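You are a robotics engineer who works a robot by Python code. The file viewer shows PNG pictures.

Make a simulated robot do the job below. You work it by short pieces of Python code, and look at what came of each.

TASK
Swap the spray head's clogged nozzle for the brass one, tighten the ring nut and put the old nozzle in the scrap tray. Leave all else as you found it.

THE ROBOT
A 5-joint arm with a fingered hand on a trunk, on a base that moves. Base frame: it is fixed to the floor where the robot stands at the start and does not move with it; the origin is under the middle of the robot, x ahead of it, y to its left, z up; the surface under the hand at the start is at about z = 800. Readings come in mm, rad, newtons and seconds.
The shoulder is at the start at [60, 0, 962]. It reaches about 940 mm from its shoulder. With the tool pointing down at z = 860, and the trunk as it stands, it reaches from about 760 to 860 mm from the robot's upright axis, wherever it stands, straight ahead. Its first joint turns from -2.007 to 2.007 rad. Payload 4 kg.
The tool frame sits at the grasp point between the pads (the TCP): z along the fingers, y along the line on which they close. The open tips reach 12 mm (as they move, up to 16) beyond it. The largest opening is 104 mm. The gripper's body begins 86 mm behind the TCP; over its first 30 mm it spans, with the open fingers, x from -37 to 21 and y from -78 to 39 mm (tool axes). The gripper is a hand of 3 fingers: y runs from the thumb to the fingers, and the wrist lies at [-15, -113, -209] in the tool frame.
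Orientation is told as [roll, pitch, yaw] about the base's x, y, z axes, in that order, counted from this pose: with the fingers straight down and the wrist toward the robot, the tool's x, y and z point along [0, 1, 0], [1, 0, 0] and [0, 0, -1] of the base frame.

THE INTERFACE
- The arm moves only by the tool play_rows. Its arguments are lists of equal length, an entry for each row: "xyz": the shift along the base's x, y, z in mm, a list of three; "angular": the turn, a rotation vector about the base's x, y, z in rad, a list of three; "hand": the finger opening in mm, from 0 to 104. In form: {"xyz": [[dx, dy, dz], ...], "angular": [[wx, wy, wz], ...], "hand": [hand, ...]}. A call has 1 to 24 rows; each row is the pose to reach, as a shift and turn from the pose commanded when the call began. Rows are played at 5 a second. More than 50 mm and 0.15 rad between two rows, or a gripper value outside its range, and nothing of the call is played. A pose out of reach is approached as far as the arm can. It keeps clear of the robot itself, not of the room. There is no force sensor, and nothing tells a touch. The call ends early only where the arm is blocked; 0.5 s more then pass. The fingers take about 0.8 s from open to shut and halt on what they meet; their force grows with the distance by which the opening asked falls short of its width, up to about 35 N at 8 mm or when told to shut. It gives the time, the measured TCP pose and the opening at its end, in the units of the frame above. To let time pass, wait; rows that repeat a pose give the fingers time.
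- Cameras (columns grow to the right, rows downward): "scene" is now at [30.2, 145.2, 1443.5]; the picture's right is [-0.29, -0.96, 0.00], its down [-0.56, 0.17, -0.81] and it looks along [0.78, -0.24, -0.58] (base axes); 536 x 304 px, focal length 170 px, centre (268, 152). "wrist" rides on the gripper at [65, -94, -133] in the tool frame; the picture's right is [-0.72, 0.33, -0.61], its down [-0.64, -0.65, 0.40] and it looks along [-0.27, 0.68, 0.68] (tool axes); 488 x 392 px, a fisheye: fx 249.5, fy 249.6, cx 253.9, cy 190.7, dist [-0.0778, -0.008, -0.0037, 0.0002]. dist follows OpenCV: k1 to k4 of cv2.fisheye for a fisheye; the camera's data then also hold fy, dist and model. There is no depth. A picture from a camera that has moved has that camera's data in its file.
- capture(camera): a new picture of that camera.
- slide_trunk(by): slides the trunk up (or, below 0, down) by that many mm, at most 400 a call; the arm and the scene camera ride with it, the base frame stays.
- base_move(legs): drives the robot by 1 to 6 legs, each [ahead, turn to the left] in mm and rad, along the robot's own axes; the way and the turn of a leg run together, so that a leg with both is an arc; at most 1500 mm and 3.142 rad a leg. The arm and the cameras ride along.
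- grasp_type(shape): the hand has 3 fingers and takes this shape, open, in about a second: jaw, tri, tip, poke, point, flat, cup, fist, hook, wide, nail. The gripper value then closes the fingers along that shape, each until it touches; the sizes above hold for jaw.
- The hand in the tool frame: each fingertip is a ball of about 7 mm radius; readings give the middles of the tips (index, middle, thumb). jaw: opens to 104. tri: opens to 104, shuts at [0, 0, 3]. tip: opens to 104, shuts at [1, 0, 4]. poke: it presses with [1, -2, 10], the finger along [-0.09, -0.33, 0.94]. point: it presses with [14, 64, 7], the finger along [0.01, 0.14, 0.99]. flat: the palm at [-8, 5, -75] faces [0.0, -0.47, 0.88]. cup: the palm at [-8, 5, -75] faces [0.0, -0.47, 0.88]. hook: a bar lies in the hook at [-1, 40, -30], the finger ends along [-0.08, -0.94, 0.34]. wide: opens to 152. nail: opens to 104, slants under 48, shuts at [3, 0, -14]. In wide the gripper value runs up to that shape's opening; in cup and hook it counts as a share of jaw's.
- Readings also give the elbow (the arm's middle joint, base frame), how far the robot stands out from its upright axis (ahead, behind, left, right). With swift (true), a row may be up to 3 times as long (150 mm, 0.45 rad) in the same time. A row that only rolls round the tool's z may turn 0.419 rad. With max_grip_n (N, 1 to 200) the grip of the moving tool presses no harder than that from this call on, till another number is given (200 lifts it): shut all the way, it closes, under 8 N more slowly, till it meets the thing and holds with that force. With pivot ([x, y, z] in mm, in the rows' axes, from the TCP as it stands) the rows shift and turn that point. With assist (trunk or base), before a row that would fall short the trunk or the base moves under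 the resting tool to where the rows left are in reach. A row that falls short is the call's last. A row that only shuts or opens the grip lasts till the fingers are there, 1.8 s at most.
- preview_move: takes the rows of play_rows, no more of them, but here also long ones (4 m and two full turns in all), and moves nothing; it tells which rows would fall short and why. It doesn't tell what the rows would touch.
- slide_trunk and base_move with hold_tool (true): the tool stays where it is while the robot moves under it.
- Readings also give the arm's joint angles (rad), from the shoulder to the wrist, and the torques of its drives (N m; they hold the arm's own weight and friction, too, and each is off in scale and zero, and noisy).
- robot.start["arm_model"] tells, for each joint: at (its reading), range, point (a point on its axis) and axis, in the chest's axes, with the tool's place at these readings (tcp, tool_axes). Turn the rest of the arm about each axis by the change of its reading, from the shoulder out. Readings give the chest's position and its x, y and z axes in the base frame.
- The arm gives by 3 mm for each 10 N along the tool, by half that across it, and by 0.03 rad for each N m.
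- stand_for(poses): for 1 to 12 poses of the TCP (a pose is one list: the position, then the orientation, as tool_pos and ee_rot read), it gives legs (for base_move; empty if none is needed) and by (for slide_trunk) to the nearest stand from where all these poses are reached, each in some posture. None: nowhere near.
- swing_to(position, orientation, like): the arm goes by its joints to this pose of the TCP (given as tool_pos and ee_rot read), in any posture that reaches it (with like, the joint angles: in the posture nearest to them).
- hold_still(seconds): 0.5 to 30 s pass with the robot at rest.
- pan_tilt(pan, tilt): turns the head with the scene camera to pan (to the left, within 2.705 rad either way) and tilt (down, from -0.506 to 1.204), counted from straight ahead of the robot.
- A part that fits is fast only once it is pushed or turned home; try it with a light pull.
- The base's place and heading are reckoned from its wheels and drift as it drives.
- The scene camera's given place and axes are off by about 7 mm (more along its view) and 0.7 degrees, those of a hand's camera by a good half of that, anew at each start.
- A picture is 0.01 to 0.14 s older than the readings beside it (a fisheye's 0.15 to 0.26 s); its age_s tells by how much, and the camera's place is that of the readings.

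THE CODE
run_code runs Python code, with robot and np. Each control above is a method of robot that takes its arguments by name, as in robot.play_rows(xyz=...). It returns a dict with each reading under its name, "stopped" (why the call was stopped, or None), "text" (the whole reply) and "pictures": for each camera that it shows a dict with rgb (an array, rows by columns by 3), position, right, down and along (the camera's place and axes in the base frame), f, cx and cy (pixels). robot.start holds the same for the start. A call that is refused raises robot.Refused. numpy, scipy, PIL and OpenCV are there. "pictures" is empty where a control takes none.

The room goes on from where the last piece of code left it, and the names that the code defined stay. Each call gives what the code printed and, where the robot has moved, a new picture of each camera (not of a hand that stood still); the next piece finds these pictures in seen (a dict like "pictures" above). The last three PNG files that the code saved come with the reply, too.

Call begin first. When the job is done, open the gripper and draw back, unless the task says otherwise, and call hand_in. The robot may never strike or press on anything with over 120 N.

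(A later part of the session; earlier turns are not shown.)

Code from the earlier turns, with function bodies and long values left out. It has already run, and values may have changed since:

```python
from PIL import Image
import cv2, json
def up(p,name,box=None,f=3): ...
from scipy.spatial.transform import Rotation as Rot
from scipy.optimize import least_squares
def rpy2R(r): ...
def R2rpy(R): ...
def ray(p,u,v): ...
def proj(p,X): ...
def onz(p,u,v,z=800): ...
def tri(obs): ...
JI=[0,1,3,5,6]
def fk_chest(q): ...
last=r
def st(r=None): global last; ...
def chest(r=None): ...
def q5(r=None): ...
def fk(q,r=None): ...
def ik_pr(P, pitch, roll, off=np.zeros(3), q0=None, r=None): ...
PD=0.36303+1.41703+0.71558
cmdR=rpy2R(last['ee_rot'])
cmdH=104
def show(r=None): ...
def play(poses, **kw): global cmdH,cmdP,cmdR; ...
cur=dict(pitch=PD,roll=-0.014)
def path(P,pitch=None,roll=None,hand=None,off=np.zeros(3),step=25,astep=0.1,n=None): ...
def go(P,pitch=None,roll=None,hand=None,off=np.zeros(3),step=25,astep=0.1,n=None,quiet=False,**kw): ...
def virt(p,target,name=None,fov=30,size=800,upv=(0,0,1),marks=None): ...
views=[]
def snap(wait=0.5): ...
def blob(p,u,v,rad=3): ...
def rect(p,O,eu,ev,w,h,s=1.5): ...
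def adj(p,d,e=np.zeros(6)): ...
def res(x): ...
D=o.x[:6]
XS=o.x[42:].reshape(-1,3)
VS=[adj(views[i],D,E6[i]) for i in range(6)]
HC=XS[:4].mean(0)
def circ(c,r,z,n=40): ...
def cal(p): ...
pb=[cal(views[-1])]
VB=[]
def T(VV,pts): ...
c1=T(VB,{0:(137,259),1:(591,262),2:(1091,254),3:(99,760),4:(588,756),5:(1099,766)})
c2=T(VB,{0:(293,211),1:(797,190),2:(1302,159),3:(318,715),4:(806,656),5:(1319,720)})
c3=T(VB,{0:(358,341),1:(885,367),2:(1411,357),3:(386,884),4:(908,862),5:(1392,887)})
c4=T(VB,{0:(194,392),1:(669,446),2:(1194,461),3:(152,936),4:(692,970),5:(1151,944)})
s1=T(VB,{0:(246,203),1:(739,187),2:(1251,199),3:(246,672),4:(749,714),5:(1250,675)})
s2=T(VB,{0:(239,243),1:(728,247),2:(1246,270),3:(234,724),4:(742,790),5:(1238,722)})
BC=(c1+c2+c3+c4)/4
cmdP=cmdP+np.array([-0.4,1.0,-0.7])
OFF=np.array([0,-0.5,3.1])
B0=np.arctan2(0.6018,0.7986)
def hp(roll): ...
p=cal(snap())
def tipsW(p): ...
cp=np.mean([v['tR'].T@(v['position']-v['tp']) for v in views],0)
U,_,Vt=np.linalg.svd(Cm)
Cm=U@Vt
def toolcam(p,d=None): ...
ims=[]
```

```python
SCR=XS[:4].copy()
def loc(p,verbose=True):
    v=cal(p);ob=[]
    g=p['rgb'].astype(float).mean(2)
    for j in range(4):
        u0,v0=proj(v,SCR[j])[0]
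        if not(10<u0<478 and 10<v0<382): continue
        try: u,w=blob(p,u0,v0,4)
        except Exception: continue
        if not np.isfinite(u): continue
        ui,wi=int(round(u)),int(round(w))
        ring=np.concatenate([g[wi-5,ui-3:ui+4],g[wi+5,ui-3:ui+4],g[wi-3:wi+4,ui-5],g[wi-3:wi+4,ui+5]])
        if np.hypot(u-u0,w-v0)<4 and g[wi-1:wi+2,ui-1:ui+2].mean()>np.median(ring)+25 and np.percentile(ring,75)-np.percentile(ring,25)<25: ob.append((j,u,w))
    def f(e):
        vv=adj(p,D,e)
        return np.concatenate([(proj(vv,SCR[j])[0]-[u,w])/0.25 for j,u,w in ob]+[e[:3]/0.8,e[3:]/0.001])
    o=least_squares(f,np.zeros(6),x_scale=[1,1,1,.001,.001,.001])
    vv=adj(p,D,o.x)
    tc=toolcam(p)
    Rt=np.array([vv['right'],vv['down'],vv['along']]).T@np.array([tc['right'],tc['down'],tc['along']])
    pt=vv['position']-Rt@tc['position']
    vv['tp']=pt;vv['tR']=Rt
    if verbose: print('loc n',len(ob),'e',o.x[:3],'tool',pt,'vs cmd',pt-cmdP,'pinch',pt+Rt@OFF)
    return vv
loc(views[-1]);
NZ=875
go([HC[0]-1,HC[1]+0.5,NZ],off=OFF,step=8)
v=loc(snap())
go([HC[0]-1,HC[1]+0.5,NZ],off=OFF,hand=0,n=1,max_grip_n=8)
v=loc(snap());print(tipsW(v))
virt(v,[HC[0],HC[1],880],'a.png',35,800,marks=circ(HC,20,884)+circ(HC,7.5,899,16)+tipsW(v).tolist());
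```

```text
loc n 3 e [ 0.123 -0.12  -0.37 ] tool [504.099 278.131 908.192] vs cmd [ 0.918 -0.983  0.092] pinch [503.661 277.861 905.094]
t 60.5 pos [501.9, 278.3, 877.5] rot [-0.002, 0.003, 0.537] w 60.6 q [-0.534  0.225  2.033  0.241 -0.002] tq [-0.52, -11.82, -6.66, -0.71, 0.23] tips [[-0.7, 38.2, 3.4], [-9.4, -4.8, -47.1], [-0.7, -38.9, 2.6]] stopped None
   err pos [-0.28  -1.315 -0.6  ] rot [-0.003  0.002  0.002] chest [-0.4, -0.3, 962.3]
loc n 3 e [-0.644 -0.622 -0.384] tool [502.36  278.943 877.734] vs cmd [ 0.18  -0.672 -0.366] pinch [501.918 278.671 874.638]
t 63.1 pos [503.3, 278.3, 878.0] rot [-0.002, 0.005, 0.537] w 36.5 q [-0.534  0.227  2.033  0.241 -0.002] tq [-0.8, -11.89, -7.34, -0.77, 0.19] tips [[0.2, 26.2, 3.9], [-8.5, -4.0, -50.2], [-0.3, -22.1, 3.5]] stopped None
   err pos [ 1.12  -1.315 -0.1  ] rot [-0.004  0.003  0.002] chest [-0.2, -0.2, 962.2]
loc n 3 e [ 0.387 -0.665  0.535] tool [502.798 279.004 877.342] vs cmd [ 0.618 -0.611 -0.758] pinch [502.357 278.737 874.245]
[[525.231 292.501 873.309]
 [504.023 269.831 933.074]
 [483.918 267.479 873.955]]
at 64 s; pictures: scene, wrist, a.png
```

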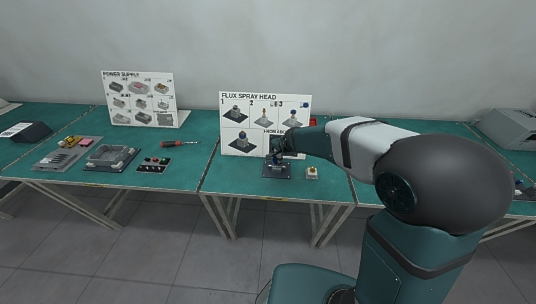

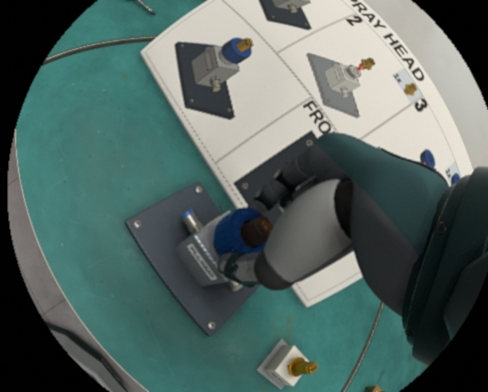

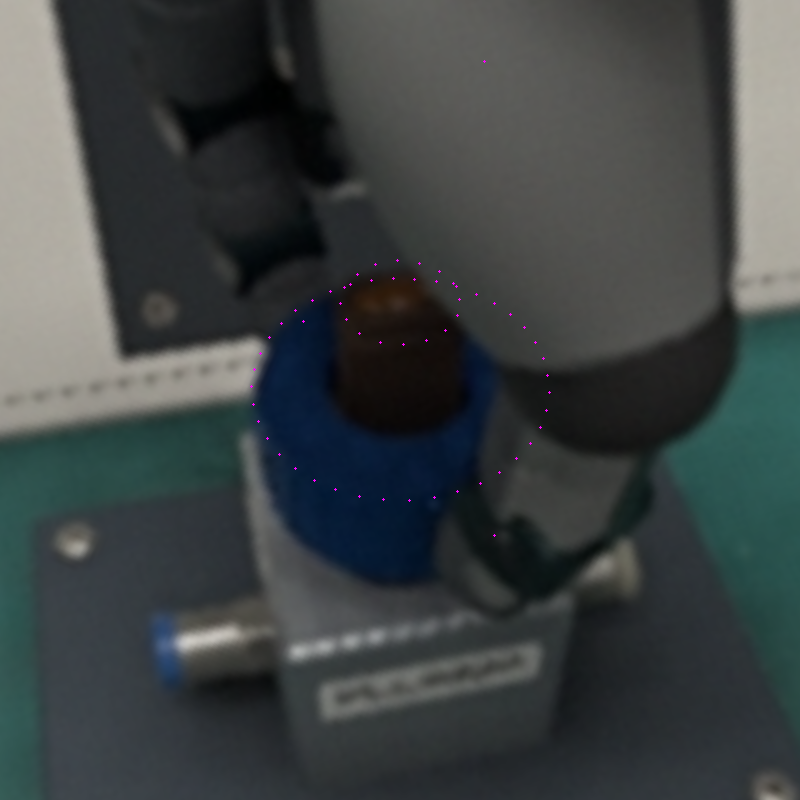

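```python
NC=np.array([HC[0]-0.3,HC[1]+0.8])
def tw_path(r1,z=None,hand=None,dr=0.1,c=None):
    r0=cur['roll'];n=max(1,int(np.ceil(abs(r1-r0)/dr-1e-6)));out=[];q=q5()
    c=NC if c is None else c
    z=NZ if z is None else z
    for r_ in np.linspace(r0,r1,n+1)[1:]:
        q,p,R,e,ok=ik_pr(np.array([c[0],c[1],z]),hp(r_),r_,OFF,q);assert ok and e<0.3
        out.append((p,R,cmdH if hand is None else hand))
    return out
def tw(r1,z=None,hand=None,dr=0.1,c=None,quiet=False,**kw):
    r=play(tw_path(r1,z,hand,dr,c),**kw);cur.update(roll=r1,pitch=hp(r1))
    if not quiet: show()
    return r
def grip(h,n=None,quiet=False):
    kw={} if n is None else dict(max_grip_n=n)
    r=play([(cmdP,cmdR,h)],**kw)
    if not quiet: show()
    return r
grip(55);tw(0);grip(0,30)
ims=[]
def nutview(v,fov=30,size=500,z=880,marks=None):
    virt(v,[HC[0],HC[1],z],'t.png',fov,size,marks=marks);im=np.array(Image.open('t.png'))
    return (255*(im/255.)**0.7).astype(np.uint8)
ims.append(nutview(loc(snap())))
for r_ in [-0.1,-0.2,-0.3,-0.45,-0.6]:
    tw(r_,dr=0.05);ims.append(nutview(loc(snap())))
def grid(ims,name='a.png',n=3):
    ims=list(ims)
    while len(ims)%n: ims.append(np.zeros_like(ims[0]))
    Image.fromarray(np.vstack([np.hstack(ims[i:i+n]) for i in range(0,len(ims),n)])).save(name)
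import os
grid(ims);os.remove('t.png')
```

```text
t 64.8 pos [503.1, 278.4, 878.2] rot [-0.002, 0.005, 0.537] w 54.2 q [-0.534  0.227  2.032  0.241 -0.002] tq [-0.63, -11.8, -7.32, -0.71, 0.17] tips [[-0.2, 34.6, 4.6], [-9.0, -3.7, -48.1], [-0.1, -34.8, 2.9]] stopped None
   err pos [ 0.92  -1.215  0.1  ] rot [-0.004  0.003  0.002] chest [-0.3, -0.3, 962.2]
t 65.3 pos [504.8, 279.9, 878.3] rot [-0.002, 0.005, 0.537] w 54.7 q [-0.534  0.23   2.028  0.241 -0.002] tq [-0.2, -11.45, -7.63, -0.67, 0.22] tips [[-0.2, 34.6, 4.6], [-8.6, -4.0, -47.2], [-0.1, -34.8, 2.9]] stopped None
   err pos [ 1.92  -0.015  0.2  ] rot [-0.004  0.003  0.002] chest [-0.2, -0.2, 962.2]
t 67.0 pos [505.1, 279.6, 878.2] rot [-0.002, 0.003, 0.535] w 30.7 q [-0.532  0.23   2.03   0.239 -0.002] tq [-0.72, -12.04, -6.81, -0.43, 0.2] tips [[-0.7, 23.4, 4.3], [-9.2, -4.0, -52.2], [1.1, -23.1, 3.1]] stopped None
   err pos [ 2.22  -0.315  0.1  ] rot [-0.003  0.002 -0.   ] chest [-0.3, -0.1, 962.2]
loc n 3 e [-0.368 -1.215 -0.2  ] tool [503.74  279.323 877.882] vs cmd [ 0.86  -0.592 -0.218] pinch [503.301 279.061 874.784]
t 68.3 pos [503.5, 279.3, 877.0] rot [-0.059, 0.001, 0.617] w 30.0 q [-0.539  0.229  2.03   0.237 -0.096] tq [-0.8, -12.59, -7.08, -0.61, 0.1] tips [[-1.4, 22.9, 4.4], [-8.7, -2.7, -56.9], [3.4, -23.4, 2.8]] stopped None
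   err pos [ 0.752 -0.804 -1.094] rot [ 0.001  0.002 -0.005] chest [0.0, -0.2, 962.2]
loc n 3 e [ 0.36  -0.2   -0.439] tool [503.801 279.123 877.849] vs cmd [ 1.053 -0.98  -0.245] pinch [503.495 278.681 874.756]
t 70.5 pos [503.4, 279.5, 877.1] rot [-0.119, 0.001, 0.702] w 29.6 q [-0.546  0.227  2.032  0.229 -0.195] tq [-2.16, -12.29, -8.37, -1.23, 0.06] tips [[-1.6, 24.5, 4.6], [-9.0, -2.3, -57.5], [3.4, -23.4, 2.8]] stopped None
   err pos [ 0.814 -0.771 -0.977] rot [ 0.001  0.002 -0.007] chest [-0.1, -0.4, 962.2]
loc n 4 e [ 0.013 -0.584 -0.3  ] tool [503.91  280.157 877.628] vs cmd [ 1.324 -0.114 -0.449] pinch [503.771 279.552 874.55 ]
t 72.6 pos [501.8, 283.1, 876.9] rot [-0.18, -0.008, 0.793] w 27.2 q [-0.564  0.222  2.047  0.195 -0.29 ] tq [-3.48, -14.4, -9.58, -1.07, 0.3] tips [[3.7, 20.1, 4.1], [-9.0, -2.3, -57.5], [-9.0, -25.1, 2.1]] stopped None
   err pos [-0.595  2.686 -1.148] rot [ 0.008 -0.003 -0.003] chest [-0.3, 1.1, 962.4]
loc n 4 e [0.532 0.328 0.134] tool [501.975 283.582 877.749] vs cmd [-0.42   3.168 -0.298] pinch [502.042 282.854 874.695]
t 74.2 pos [503.3, 282.1, 878.2] rot [-0.282, 0.002, 0.925] w 26.3 q [-0.571  0.216  2.059  0.171 -0.45 ] tq [-4.58, -13.06, -7.64, -0.54, 0.51] tips [[-0.5, 21.2, 3.9], [-9.0, -2.3, -57.5], [-0.3, -25.7, 3.1]] stopped None
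   err pos [1.235 1.519 0.223] rot [-0.001  0.001  0.003] chest [-0.4, 0.9, 962.5]
loc n 4 e [ 0.711 -0.069  0.589] tool [503.081 282.512 878.364] vs cmd [1.015 1.931 0.387] pinch [503.464 281.59  875.387]
t 75.8 pos [504.3, 280.1, 878.7] rot [-0.39, 0.001, 1.045] w 27.2 q [-0.579  0.201  2.1    0.103 -0.599] tq [-4.8, -12.57, -6.92, -0.66, 0.47] tips [[0.1, 21.9, 3.3], [-9.0, -2.3, -57.5], [3.4, -25.4, 3.0]] stopped None
   err pos [ 2.619 -0.583  0.833] rot [-0.001  0.    -0.001] chest [-0.3, 1.1, 962.4]
loc n 4 e [0.968 0.933 0.168] tool [503.116 281.572 879.06 ] vs cmd [1.435 0.889 1.193] pinch [503.884 280.546 876.193]
at 76 s; pictures: scene, wrist, a.png
```

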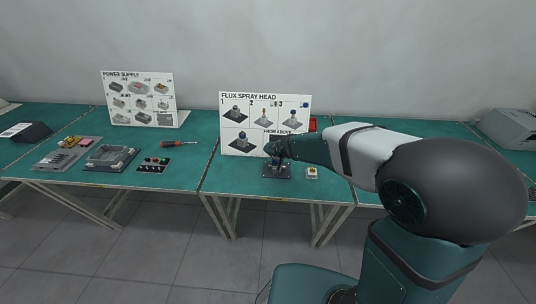

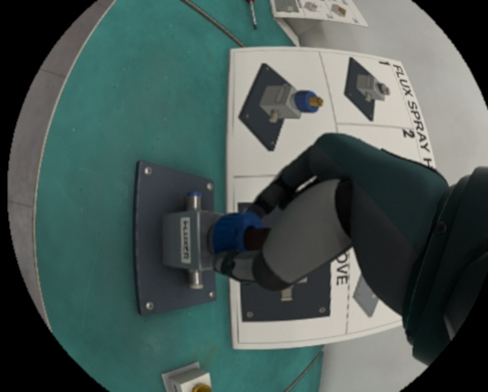

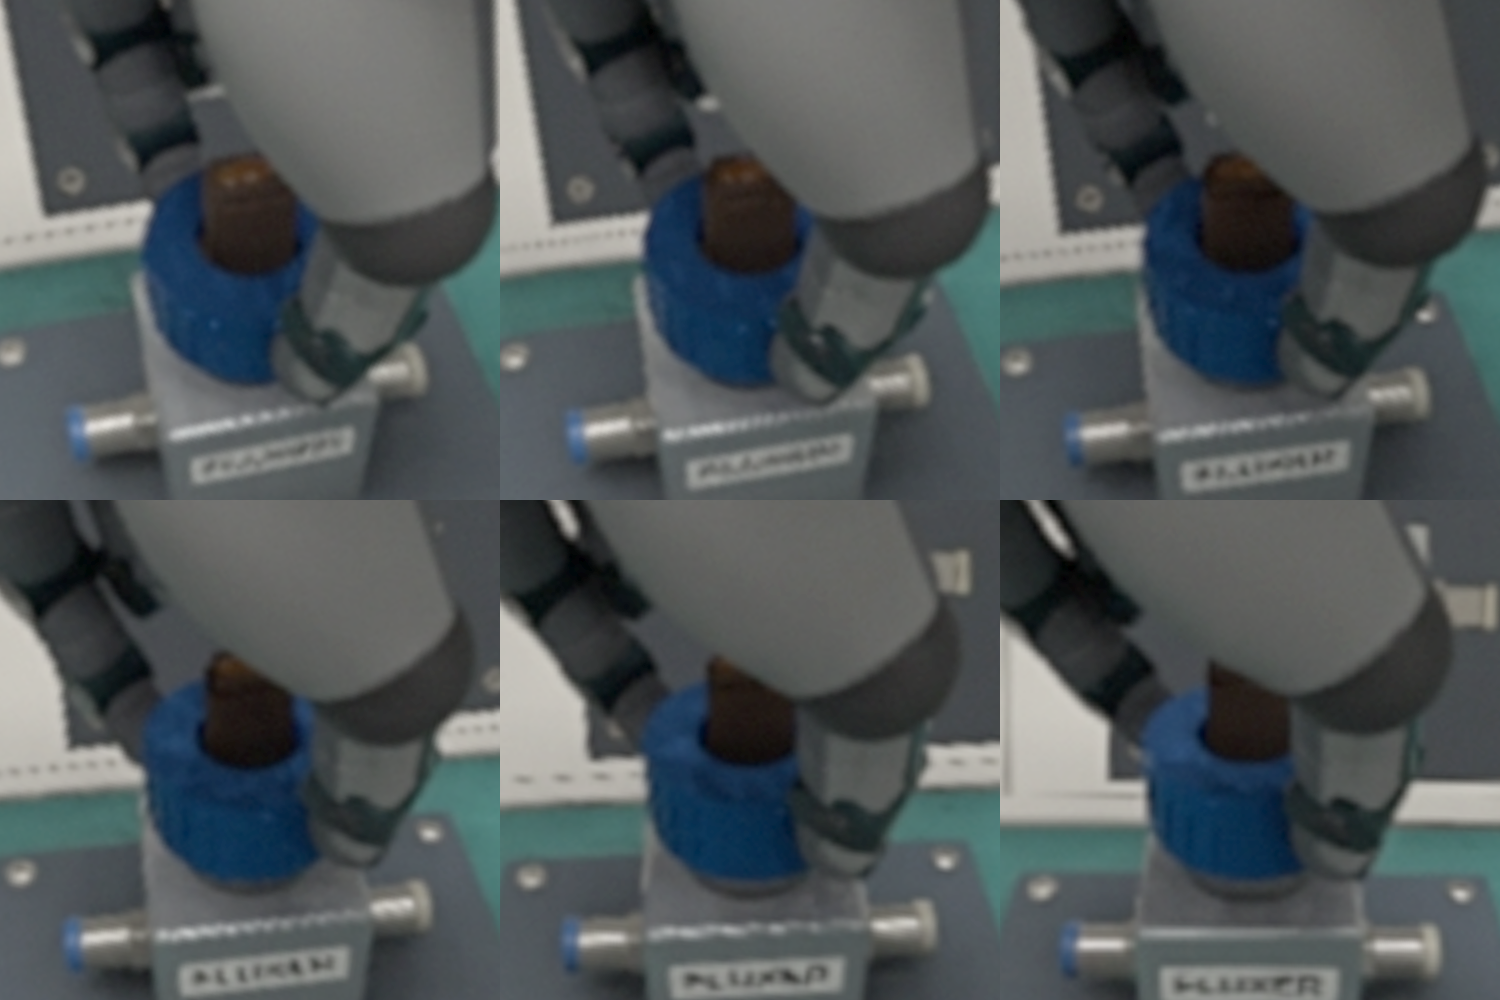

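```python
grip(58)
v=loc(snap());a=nutview(v,marks=circ(HC,19.8,883.5)+circ(HC,19.8,865))
tw(0);v=loc(snap());b=nutview(v,marks=circ(HC,19.8,883.5)+circ(HC,19.8,865))
tw(0.7);v=loc(snap());c=nutview(v,marks=circ(HC,19.8,883.5)+circ(HC,19.8,865))
grid([a,b,c]);os.remove('t.png');print(last['robot x, y, heading'],last['chest axes'])
```

```text
t 78.4 pos [501.9, 280.8, 877.3] rot [-0.39, -0.001, 1.045] w 59.7 q [-0.579  0.201  2.105  0.094 -0.599] tq [-0.42, -10.92, -6.85, -0.89, 0.24] tips [[-0.3, 36.2, 4.0], [-8.7, -3.2, -47.3], [-0.5, -36.9, 3.2]] stopped None
   err pos [ 0.219  0.117 -0.567] rot [ 0.001 -0.001 -0.001] chest [0.5, -0.8, 962.4]
loc n 4 e [-0.629  0.594  0.127] tool [501.706 281.643 877.495] vs cmd [ 0.025  0.96  -0.373] pinch [502.48  280.616 874.63 ]
t 80.6 pos [503.1, 280.4, 877.2] rot [-0.001, 0.0, 0.534] w 59.7 q [-0.534  0.229  2.032  0.234 -0.002] tq [0.03, -11.63, -6.99, -0.67, 0.2] tips [[-0.3, 36.2, 4.0], [-8.7, -3.2, -47.3], [-0.5, -36.9, 3.2]] stopped None
   err pos [ 0.22   0.484 -0.9  ] rot [-0.001 -0.    -0.003] chest [0.5, -0.7, 962.4]
loc n 3 e [ 0.692 -0.57  -0.214] tool [503.595 279.853 877.737] vs cmd [ 0.715 -0.063 -0.363] pinch [503.177 279.59  874.636]
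t 83.0 pos [501.7, 279.5, 877.7] rot [0.465, 0.002, -0.042] w 59.7 q [-0.497  0.182  2.199 -0.014  0.698] tq [-0.12, -10.31, -7.36, -0.79, 0.17] tips [[-0.3, 36.2, 4.0], [-9.1, -4.5, -47.2], [-0.5, -36.9, 3.2]] stopped None
   err pos [-1.19   1.262 -0.065] rot [-0.004  0.002  0.001] chest [0.6, -0.7, 962.4]
loc n 3 e [-2.035  0.045 -0.469] tool [502.363 278.115 877.215] vs cmd [-0.526 -0.123 -0.55 ] pinch [501.915 279.523 874.445]
[-2.6, -1.9, 0.003] [[1.0, 0.0, 0.0], [0.0, 1.0, -0.0001], [0.0, 0.0001, 1.0]]
at 84 s; pictures: scene, wrist, a.png
```

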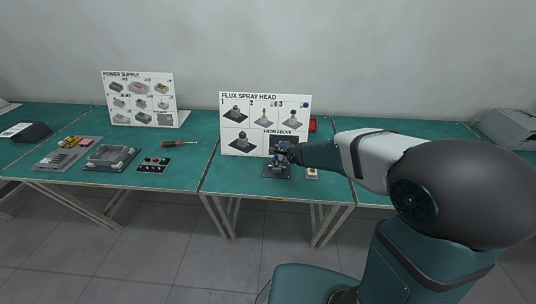

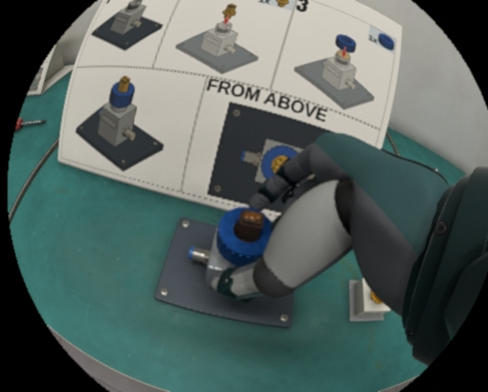

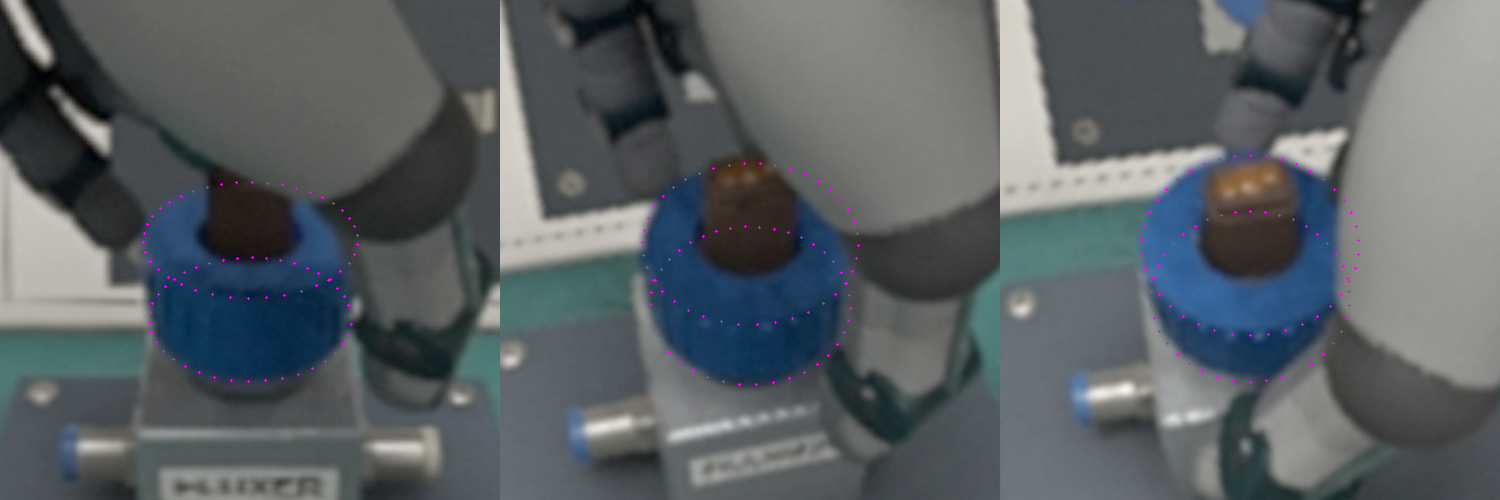

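```python
def brief():
    r=last;t=np.array(r['fingertips'])
    print('roll %.2f'%cur['roll'],'w',r['width'],'idx',t[0],'th',t[2],'tq',[r['joint torques'][j] for j in JI],'ep',np.round(np.array(r['tool_pos'])-cmdP,1),'er',np.round(1000*Rot.from_matrix(rpy2R(r['ee_rot'])@cmdR.T).as_rotvec()),r['stopped'] or '')
ims=[]
grip(0,12,quiet=True);brief();ims.append(nutview(loc(snap(),False)))
for r_ in [0.45,0.2,-0.1,-0.4,-0.7]:
    tw(r_,dr=0.07,quiet=True);brief();ims.append(nutview(loc(snap(),False)))
grip(56,quiet=True)
grid(ims);os.remove('t.png')
```

```text
roll 0.70 w 33.2 idx [ 0.2 24.2  3.8] th [  1.2 -23.9   3.4] tq [-0.37, -11.08, -6.61, -0.69, 0.13] ep [-0.8  1.  -0.4] er [-4.  0.  1.] 
roll 0.45 w 31.8 idx [ 0.2 24.2  3.8] th [  0.  -24.4   3.5] tq [-0.62, -12.22, -7.53, -1.07, 0.17] ep [-0.7  0.8  0.7] er [-4.  1. -1.] 
roll 0.20 w 31.8 idx [ 0.2 24.2  3.8] th [  0.  -24.4   3.5] tq [-0.88, -12.65, -8.7, -1.1, 0.18] ep [-0.3 -0.4  0.5] er [-0.  3. -4.] 
roll -0.10 w 32.4 idx [ 0.2 23.9  3.7] th [  0.  -24.4   3.5] tq [-1.53, -11.93, -8.47, -1.28, 0.32] ep [-0.4 -0.6  0.4] er [ 3. -2. -4.] 
roll -0.40 w 32.4 idx [ 0.2 23.9  3.7] th [  0.  -24.4   3.5] tq [-1.32, -12.27, -8.2, -1.15, 0.22] ep [-0.4  0.4  0.1] er [-1.  2. -3.] 
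roll -0.70 w 32.4 idx [ 0.2 23.9  3.7] th [  0.  -24.4   3.5] tq [-0.2, -11.87, -8.49, -1.41, 0.14] ep [-0.8 -0.5  0. ] er [-3. -2.  3.]
at 96 s; pictures: scene, wrist, a.png
```

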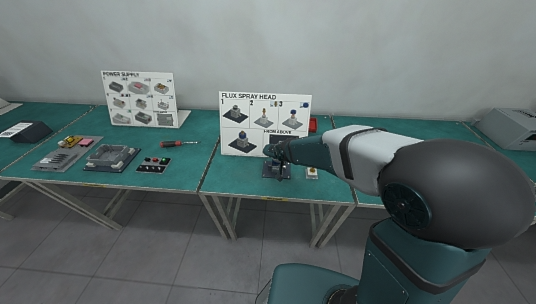

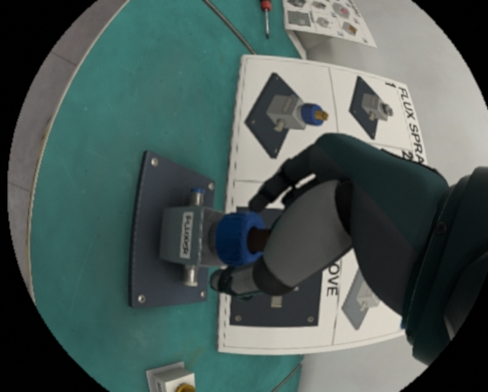

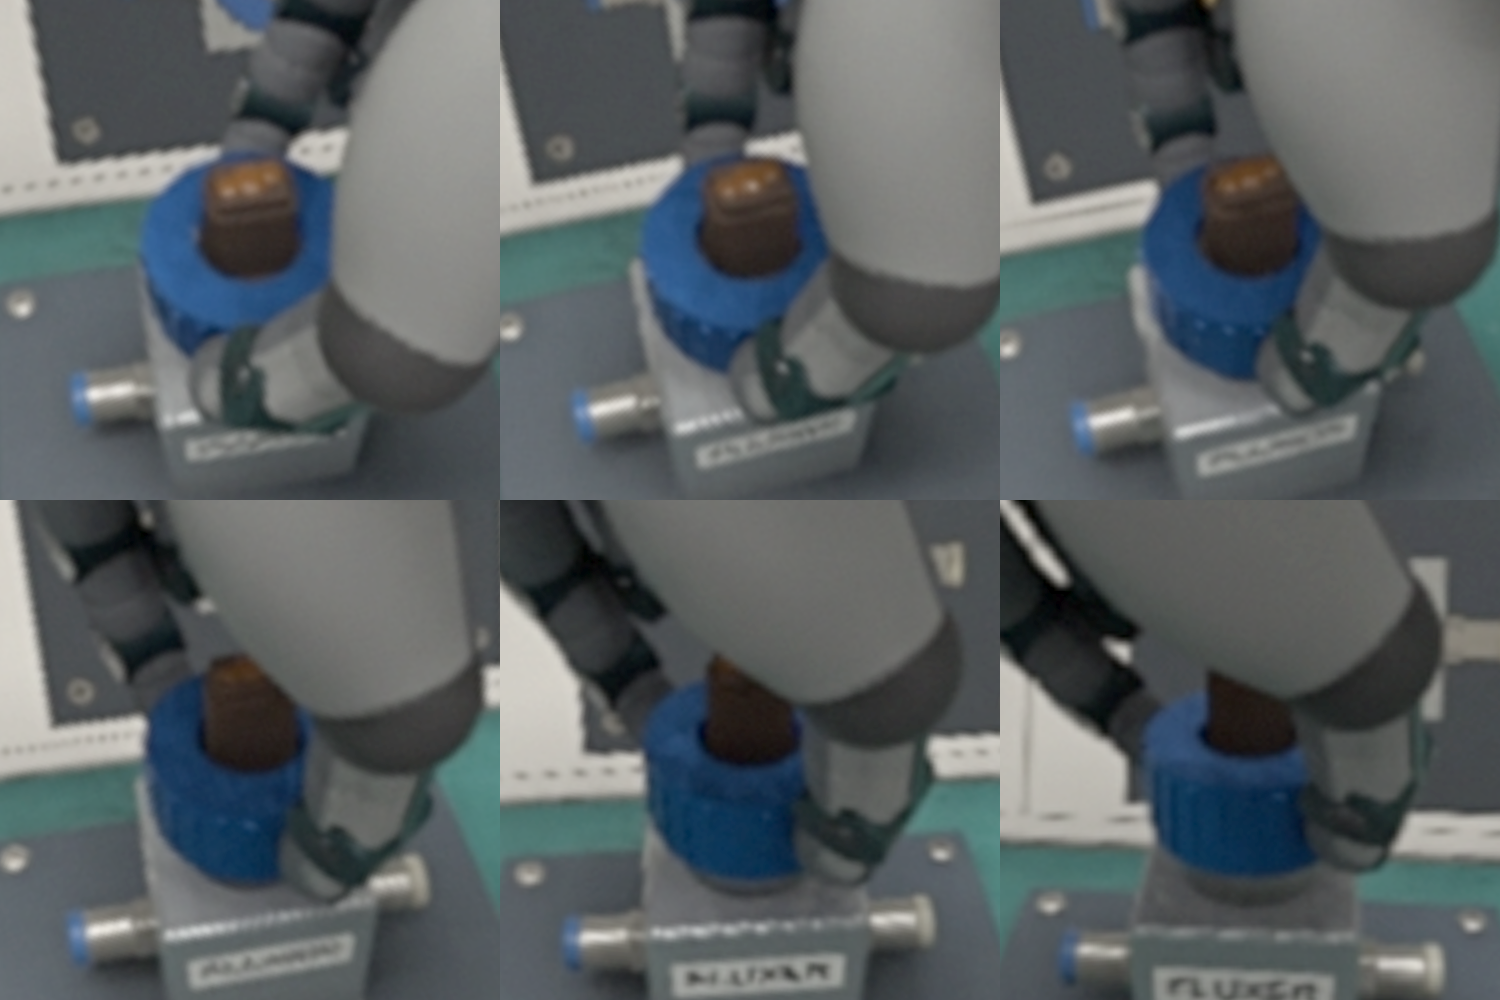

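```python
def nut_h(v):
    # bottom front edge height of the nut, from the blue/grey boundary
    d=v['position'][:2]-HC[:2];a0=np.arctan2(d[1],d[0]);zs=np.arange(855,885,0.1);out=[]
    for da in np.radians([-30,-20,-10,0,10]):
        X=np.stack([np.full_like(zs,HC[0]+19.6*np.cos(a0+da)),np.full_like(zs,HC[1]+19.6*np.sin(a0+da)),zs],1)
        uv=proj(v,X).astype(np.float32)
        c=cv2.remap(np.ascontiguousarray(v['rgb']).astype(np.float32),uv[None,:,0],uv[None,:,1],cv2.INTER_LINEAR)[0]
        b=c[:,2]-c[:,0];th=(np.percentile(b,10)+np.percentile(b[150:],50))/2
        out.append(zs[np.argmax(b>th)])
    return np.round(np.median(out),2)
v=loc(snap(),False);print('nut bottom',nut_h(v));ims=[nutview(v)]
print('ref',nut_h(VS[5]),nut_h(VS[3]))
turned=81
def stroke(a,b,N=12,dr=0.1,z=None,op=56):
    tw(a,z=z,hand=op,dr=0.12,quiet=True)
    grip(0,N,quiet=True);brief()
    tw(b,z=z,dr=dr,quiet=True);brief()
    grip(op,quiet=True)
for k in range(3):
    stroke(0.7,-0.7);turned+=66
    v=loc(snap(),False);print('turned',turned,'nut bottom',nut_h(v));ims.append(nutview(v))
grid(ims,n=2);os.remove('t.png')
```

```text
nut bottom 865.1
ref 865.1 866.7
roll 0.70 w 35.1 idx [ 0.  24.6  3.8] th [  0.2 -23.8   2.8] tq [-0.21, -11.17, -7.61, -1.12, 0.25] ep [ 1.6 -0.  -0.4] er [-0. -3. -3.] 
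roll -0.70 w 34.0 idx [ 0.1 23.6  3.8] th [ -0.3 -24.5   3.1] tq [-1.7, -11.72, -8.77, -1.49, 0.17] ep [ 0.2 -1.6 -0.5] er [ 3. -6. -4.] 
turned 147 nut bottom 865.6
roll 0.70 w 35.3 idx [-0.3 24.8  4.6] th [ -0.3 -22.7   3.1] tq [-0.08, -11.46, -7.44, -1.27, 0.26] ep [-0.5 -0.   1. ] er [-2. -3. -1.] 
roll -0.70 w 34.4 idx [ 0.5 23.5  4.1] th [  0.6 -24.1   2.4] tq [-2.18, -9.99, -8.13, -1.32, 0.19] ep [-0.1  0.4 -0.2] er [-4. -3.  2.] 
turned 213 nut bottom 865.7
roll 0.70 w 34.6 idx [-0.1 24.9  4.5] th [  0.  -23.8   2.7] tq [-0.69, -10.76, -6.44, -0.85, 0.2] ep [ 0.6 -0.   0.7] er [-2.  0. -2.] 
roll -0.70 w 33.8 idx [ 0.2 23.2  3.7] th [  0.4 -24.8   3.5] tq [-2.07, -11.45, -8.23, -1.59, 0.26] ep [ 0.9 -0.2  1.1] er [ 1. -5. -1.] 
turned 279 nut bottom 866.1
at 125 s; pictures: scene, wrist, a.png
```

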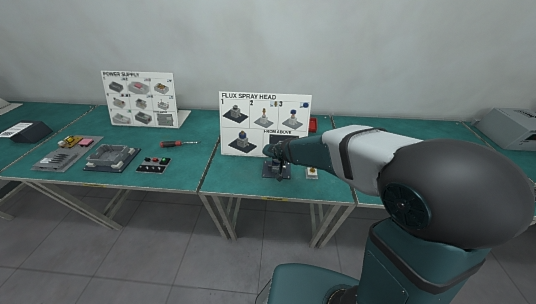

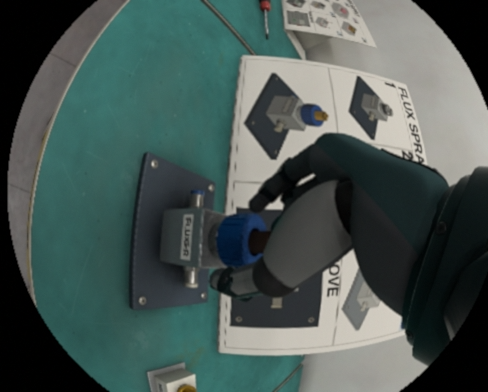

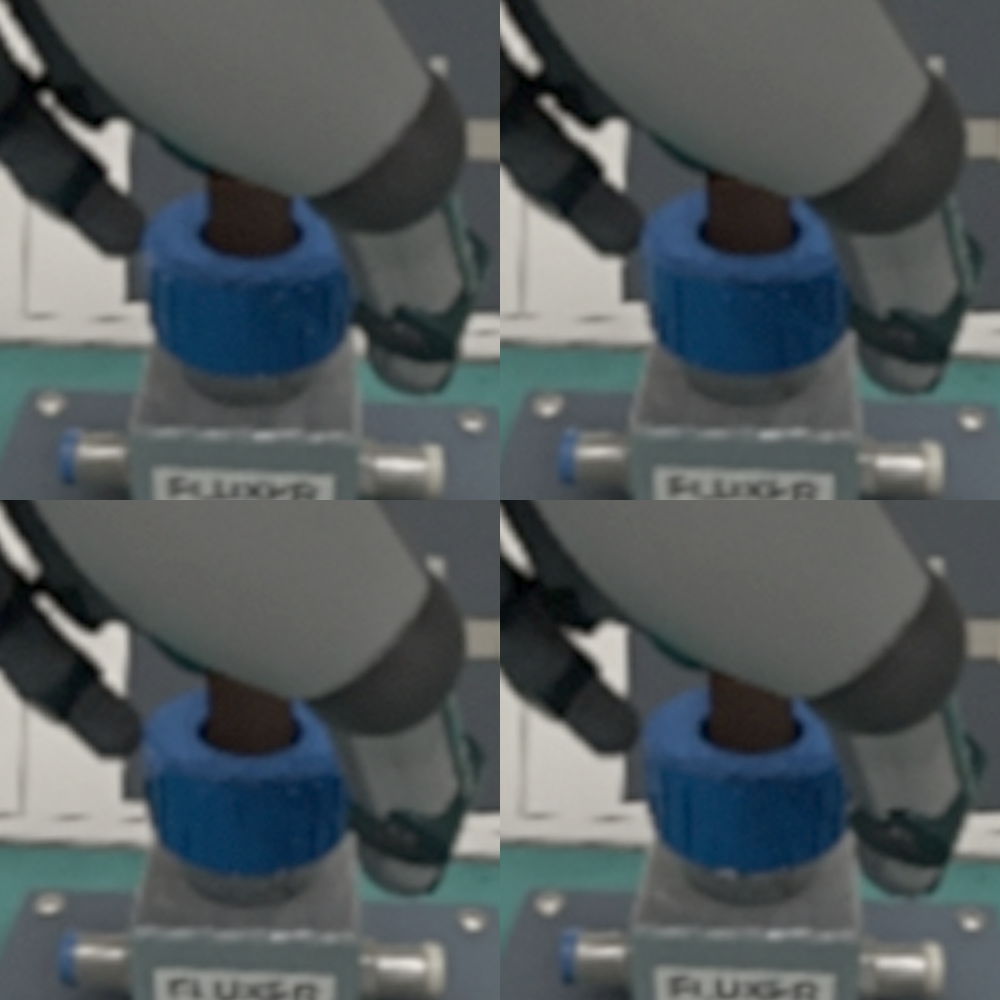

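```python
ims=[]
for k in range(2):
    stroke(0.7,-0.7,N=10,z=876);turned+=66
    v=loc(snap(),False);print('turned',turned,'nut bottom',nut_h(v));ims.append(nutview(v))
grid(ims,n=2);os.remove('t.png')
```

```text
roll 0.70 w 35.0 idx [-0.6 24.7  4.1] th [ -0.2 -24.1   2.1] tq [-0.75, -10.99, -6.76, -0.77, 0.21] ep [ 0.2 -0.5  0. ] er [-0. -2. -1.] 
roll -0.70 w 33.3 idx [ 0.3 22.7  3.9] th [ -0.2 -25.2   3.1] tq [-0.44, -11.37, -7.53, -1.13, 0.19] ep [ 0.2 -0.4  0.4] er [-3. -3. -0.] 
turned 345 nut bottom 866.7
roll 0.70 w 34.7 idx [ 0.4 25.2  4.2] th [  0.1 -23.9   2.9] tq [-0.53, -10.88, -7.13, -0.92, 0.23] ep [ 0.7 -0.3 -0.5] er [-1. -3.  2.] 
roll -0.70 w 34.1 idx [ 0.2 23.9  3.6] th [  1.3 -24.7   2.6] tq [-1.92, -10.58, -8.51, -1.27, 0.21] ep [-0.5 -0.5  0.8] er [-1. -3.  0.] 
turned 411 nut bottom 866.6
at 145 s; pictures: scene, wrist, a.png
```

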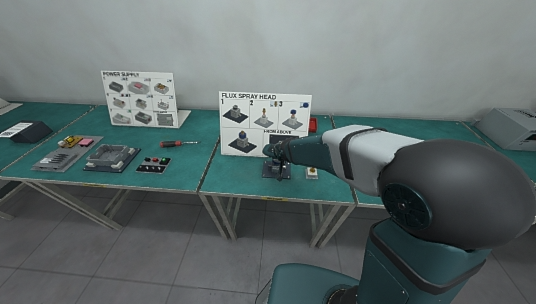

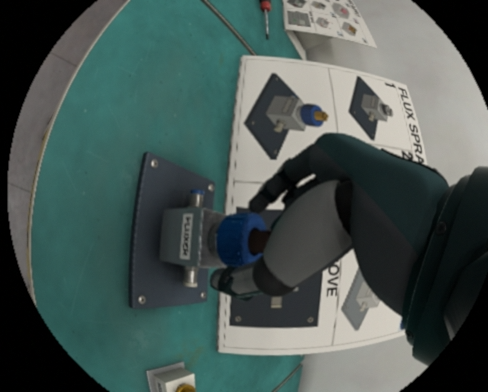

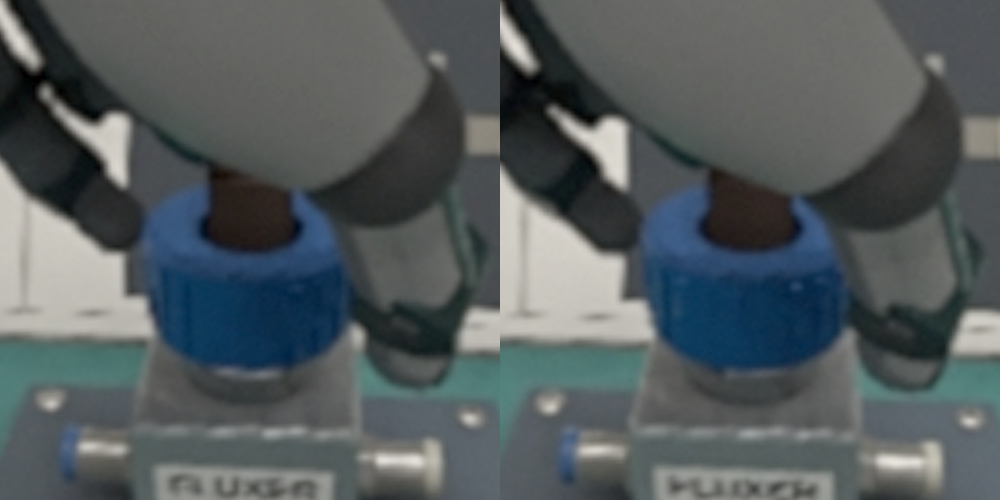

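```python
tw(0,z=876,quiet=True)
grip(0,5,quiet=True);brief()
v=loc(snap());print(nut_h(v));ims=[nutview(v)]
go([NC[0],NC[1],880],off=OFF,n=2,quiet=True);brief()
v=loc(snap());print(nut_h(v));ims.append(nutview(v))
grid(ims,n=2);os.remove('t.png')
```

```text
roll 0.00 w 35.0 idx [ 0.3 23.6  3.5] th [  0.  -25.2   2.3] tq [-0.34, -11.93, -7.26, -0.82, 0.21] ep [ 0.5 -0.5 -0.6] er [-0. -1.  0.] 
loc n 3 e [-0.026 -0.564 -0.225] tool [503.518 279.958 878.807] vs cmd [ 0.638  0.042 -0.293] pinch [503.091 279.694 875.708]
867.8
roll 0.00 w 34.7 idx [-0.2 23.7  3.6] th [  0.  -25.2   2.3] tq [-0.68, -14.16, -9.71, -1.28, 0.3] ep [ 1.4 -0.2 -0.7] er [-0. -1.  0.] 
loc n 3 e [-0.075  0.29  -0.567] tool [503.426 279.999 881.787] vs cmd [ 0.547  0.083 -1.313] pinch [503.006 279.739 878.687]
867.3
at 150 s; pictures: scene, wrist, a.png
```

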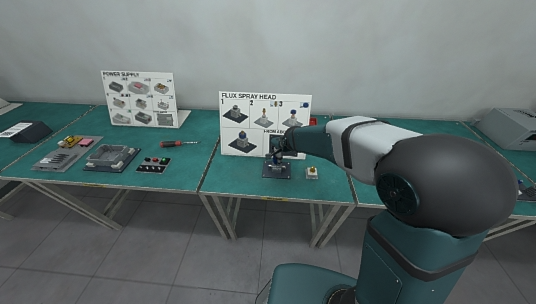

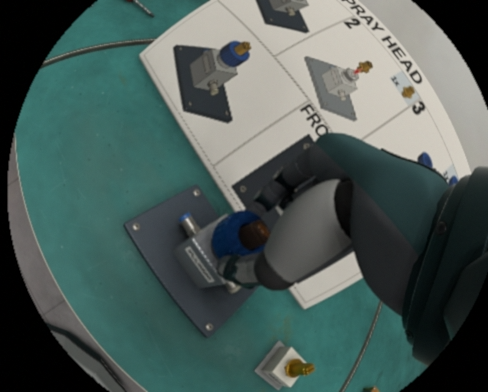

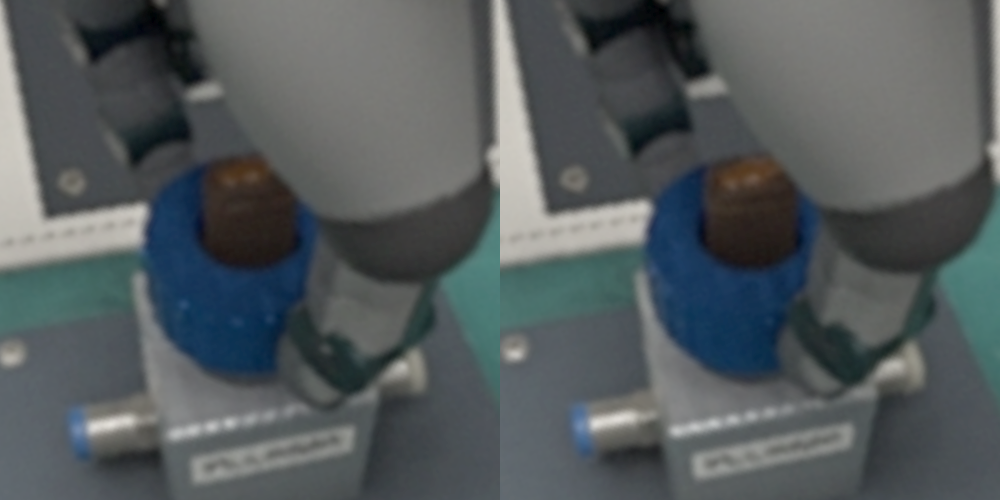

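```python
grip(56,quiet=True)
ims=[]
for k in range(3):
    stroke(0.7,-0.7,N=10,z=877);turned+=66
    v=loc(snap(),False);print('turned',turned,'nut bottom',nut_h(v));ims.append(nutview(v))
grid(ims,n=3);os.remove('t.png')
```

```text
roll 0.70 w 36.3 idx [ 0.9 24.3  3.5] th [  0.2 -24.3   3.1] tq [0.48, -11.73, -7.83, -0.97, 0.2] ep [1.1 1.1 0.1] er [-3. -2.  4.] 
roll -0.70 w 35.3 idx [ 0.  24.3  4.1] th [ -0.1 -25.9   2.9] tq [-1.84, -11.73, -8.57, -1.35, 0.24] ep [ 0.7 -0.5  0.5] er [-2.  2. -5.] 
turned 477 nut bottom 867.0
roll 0.70 w 36.1 idx [-0.5 24.6  3.9] th [  0.3 -23.9   2.8] tq [-0.74, -10.28, -7.36, -0.88, 0.19] ep [ 0.5 -0.9  0.6] er [-3. -3.  0.] 
roll -0.70 w 34.1 idx [-0.5 24.2  4.4] th [  0.3 -23.9   2.8] tq [-2.31, -10.73, -8.1, -1.23, 0.22] ep [ 0.3 -2.2  0.4] er [-4. -1.  1.] 
turned 543 nut bottom 866.9
roll 0.70 w 32.3 idx [ 0.2 23.2  3.2] th [  0.5 -24.7   3. ] tq [-0.59, -10.52, -6.33, -0.66, 0.17] ep [ 0.1 -0.5  0.1] er [-1. -7.  0.] 
roll -0.70 w 34.6 idx [ 1.4 23.3  3.1] th [ -1.6 -25.7   2.6] tq [-1.98, -10.59, -7.78, -1.01, 0.27] ep [1.1 0.3 0.4] er [-0. -3. -0.] 
turned 609 nut bottom 867.6
at 180 s; pictures: scene, wrist, a.png
```

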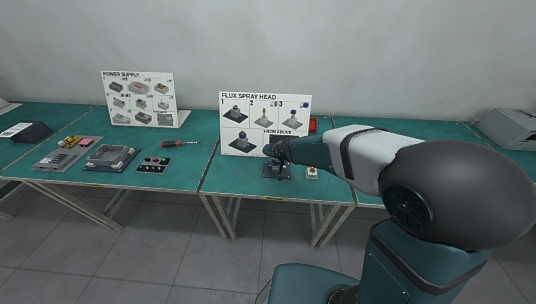

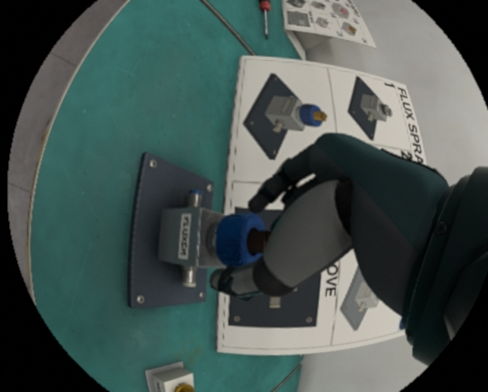

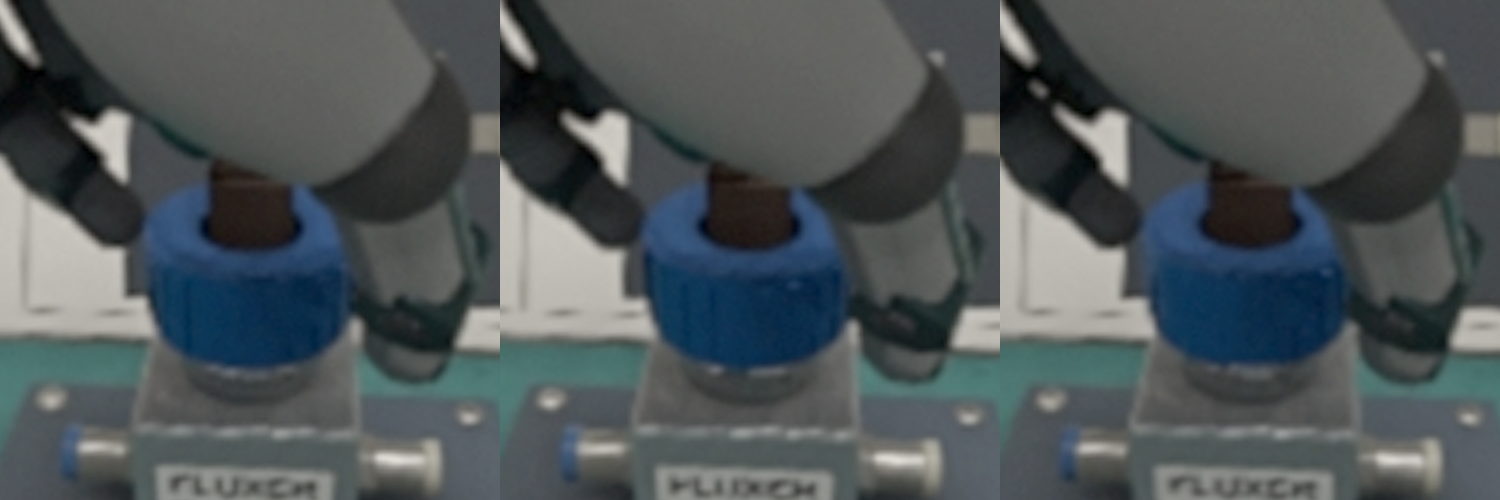

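```python
def pull(z,dz=4,N=5):
    tw(0,z=z,quiet=True)
    grip(0,N,quiet=True);brief()
    v=loc(snap(),False);h0=nut_h(v);a=nutview(v)
    go([NC[0],NC[1],z+dz],off=OFF,n=2,quiet=True);brief()
    v=loc(snap(),False);h1=nut_h(v);print('pull',h0,h1)
    return h1-h0,[a,nutview(v)]
ims=[]
for k in range(2):
    stroke(0.7,-0.7,N=10,z=877.5);turned+=66
    v=loc(snap(),False);print('turned',turned,'nut bottom',nut_h(v));ims.append(nutview(v))
d,i2=pull(877.5)
grid(ims+i2,n=2);os.remove('t.png')
```

```text
roll 0.70 w 36.2 idx [ 1.  25.5  4.8] th [  1.3 -23.9   3.6] tq [0.07, -10.51, -7.05, -0.82, 0.21] ep [0.1 0.2 0. ] er [-0. -1.  0.] 
roll -0.70 w 33.9 idx [ 0.  24.2  4.1] th [  1.2 -24.9   3.1] tq [-1.27, -10.86, -8.6, -1.56, 0.15] ep [-0.5 -0.4  1. ] er [ 1. -5.  0.] 
turned 675 nut bottom 868.1
roll 0.70 w 35.0 idx [ 0.3 25.1  3.4] th [  0.1 -23.2   2.6] tq [-0.48, -10.04, -7.4, -0.84, 0.21] ep [ 0.6  1.1 -1.4] er [-1. -2.  1.] 
roll -0.70 w 33.6 idx [ 0.9 23.3  4.3] th [  0.  -24.6   3.2] tq [-1.91, -11.24, -8.73, -1.33, 0.21] ep [-0.1 -1.9 -0.1] er [-1. -5. -1.] 
turned 741 nut bottom 868.1
roll 0.00 w 34.0 idx [ 0.3 23.   3.4] th [  0.1 -25.3   2.9] tq [-0.56, -11.98, -6.81, -0.55, 0.25] ep [ 0.5  2.8 -0.5] er [-2. -6.  4.] 
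roll 0.00 w 33.7 idx [ 1.3 24.2  3.8] th [  0.1 -25.3   2.9] tq [-0.77, -13.47, -8.92, -0.74, 0.29] ep [ 1.1  0.9 -1. ] er [-2. -6.  4.] 
pull 868.3 868.3
at 204 s; pictures: scene, wrist, a.png
```

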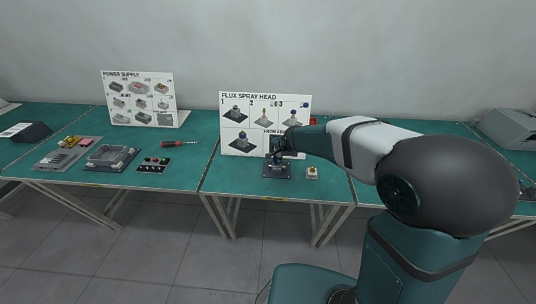

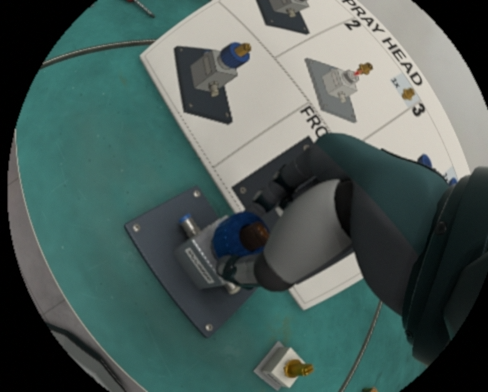

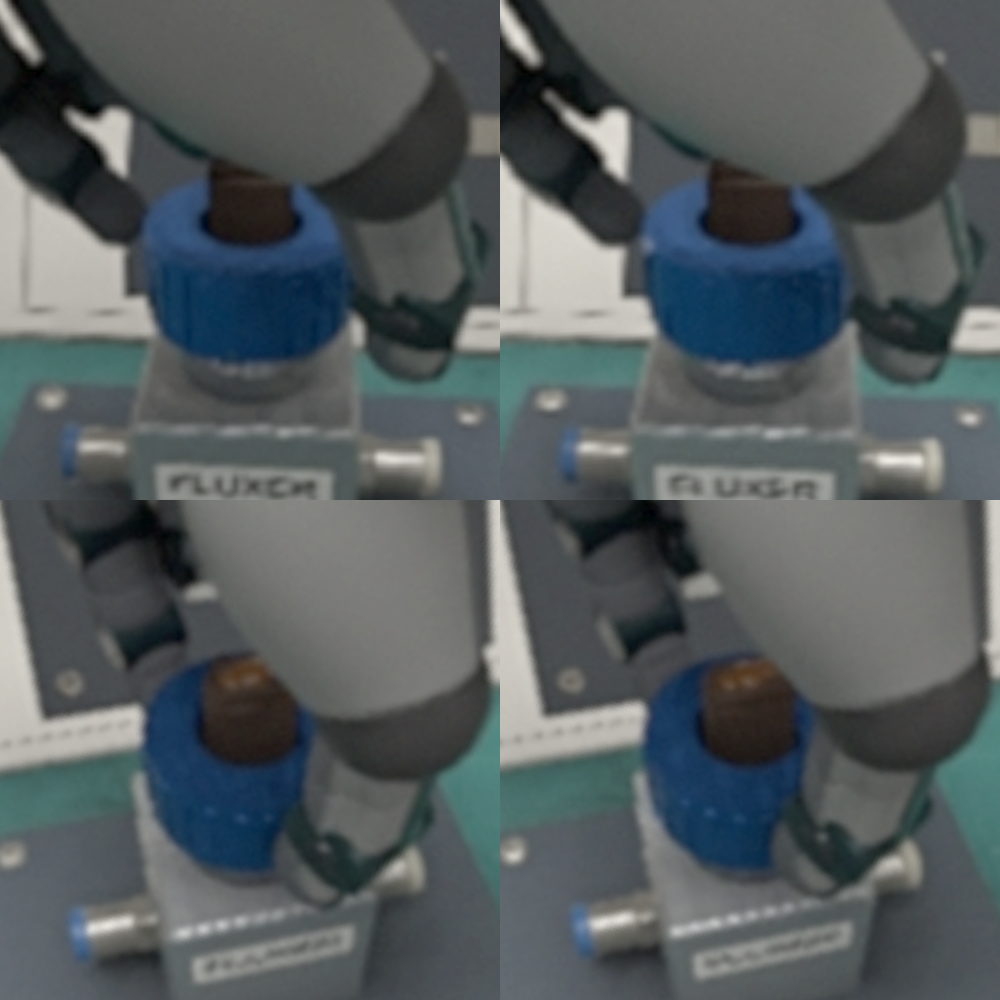

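```python
grip(56,quiet=True)
ims=[];zz=878
for rep in range(2):
    for k in range(2):
        stroke(0.7,-0.7,N=10,z=zz);turned+=66
        v=loc(snap(),False);h=nut_h(v);print('turned',turned,'nut bottom',h);ims.append(nutview(v))
    d,i2=pull(zz);ims.append(i2[1])
    if d>1.5: break
    grip(56,quiet=True);zz+=0.5
grid(ims,n=3);os.remove('t.png')
```

```text
roll 0.70 w 38.0 idx [ 0.7 26.4  4.5] th [  0.3 -24.7   3. ] tq [0.06, -10.41, -7.37, -1.14, 0.2] ep [0.8 0.9 0.8] er [-1. -4.  3.] 
roll -0.70 w 35.7 idx [ 0.7 24.   2.7] th [  0.7 -24.3   3.2] tq [-1.5, -10.52, -8.06, -1.66, 0.19] ep [1.  0.1 0.2] er [-2. -2. -0.] 
turned 807 nut bottom 868.3
roll 0.70 w 32.7 idx [ 0.1 26.2  3.8] th [ -0.2 -23.2   2.7] tq [-0.1, -10.55, -6.87, -0.86, 0.19] ep [ 0.3 -0.   1.6] er [-2. -1.  1.] 
roll -0.70 w 33.3 idx [ 0.1 24.   3.6] th [  0.2 -24.9   3.1] tq [-2.08, -11.27, -8.05, -1.53, 0.17] ep [ 0.  -1.5 -0.1] er [-8. -0.  3.] 
turned 873 nut bottom 868.8
roll 0.00 w 33.8 idx [ 0. 23.  4.] th [  0.4 -25.8   3. ] tq [-0.3, -11.64, -6.98, -0.47, 0.25] ep [1.7 1.1 0.7] er [-0. -3.  2.] 
roll 0.00 w 33.0 idx [ 0.  24.1  3.2] th [  0.4 -25.8   3. ] tq [-0.57, -13.48, -9.41, -1.12, 0.25] ep [ 0.7  0.7 -2.4] er [-4. -3.  4.] 
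pull 869.4 869.3
roll 0.70 w 32.3 idx [ 0.9 24.4  3.4] th [  0.5 -25.    3.3] tq [-1.29, -10.88, -5.93, -0.45, 0.18] ep [1.6 1.2 0.6] er [-1. -1. -1.] 
roll -0.70 w 32.3 idx [ 1.8 20.9  3.6] th [  0.6 -26.4   3.3] tq [-0.53, -11.29, -7.25, -0.77, 0.12] ep [1.1 0.6 0.6] er [ 2. -3. -3.] 
turned 939 nut bottom 868.7
roll 0.70 w 36.9 idx [-0.3 25.6  4.4] th [  0.2 -23.9   3.6] tq [-0.24, -10.18, -7.25, -0.88, 0.16] ep [0.  0.6 0.6] er [-3. -2.  1.] 
roll -0.70 w 35.2 idx [-0.3 23.5  3.9] th [  0.5 -24.4   2.9] tq [-2.06, -11.02, -8.8, -1.33, 0.25] ep [0.5 0.2 1.1] er [-3.  1. -1.] 
turned 1005 nut bottom 868.8
roll 0.00 w 34.3 idx [ 0.3 24.4  3.1] th [ -0.8 -25.5   2.6] tq [-0.43, -11.54, -7.21, -0.34, 0.22] ep [ 0.   1.5 -0.9] er [-3.  3.  4.] 
roll 0.00 w 33.9 idx [ 0.3 24.4  3.1] th [ -0.4 -24.4   3.3] tq [0.21, -14.46, -8.69, -0.68, 0.17] ep [ 0.2  1.3 -1.5] er [-7.  2.  4.] 
pull 869.7 869.7
at 254 s; pictures: scene, wrist, a.png
```

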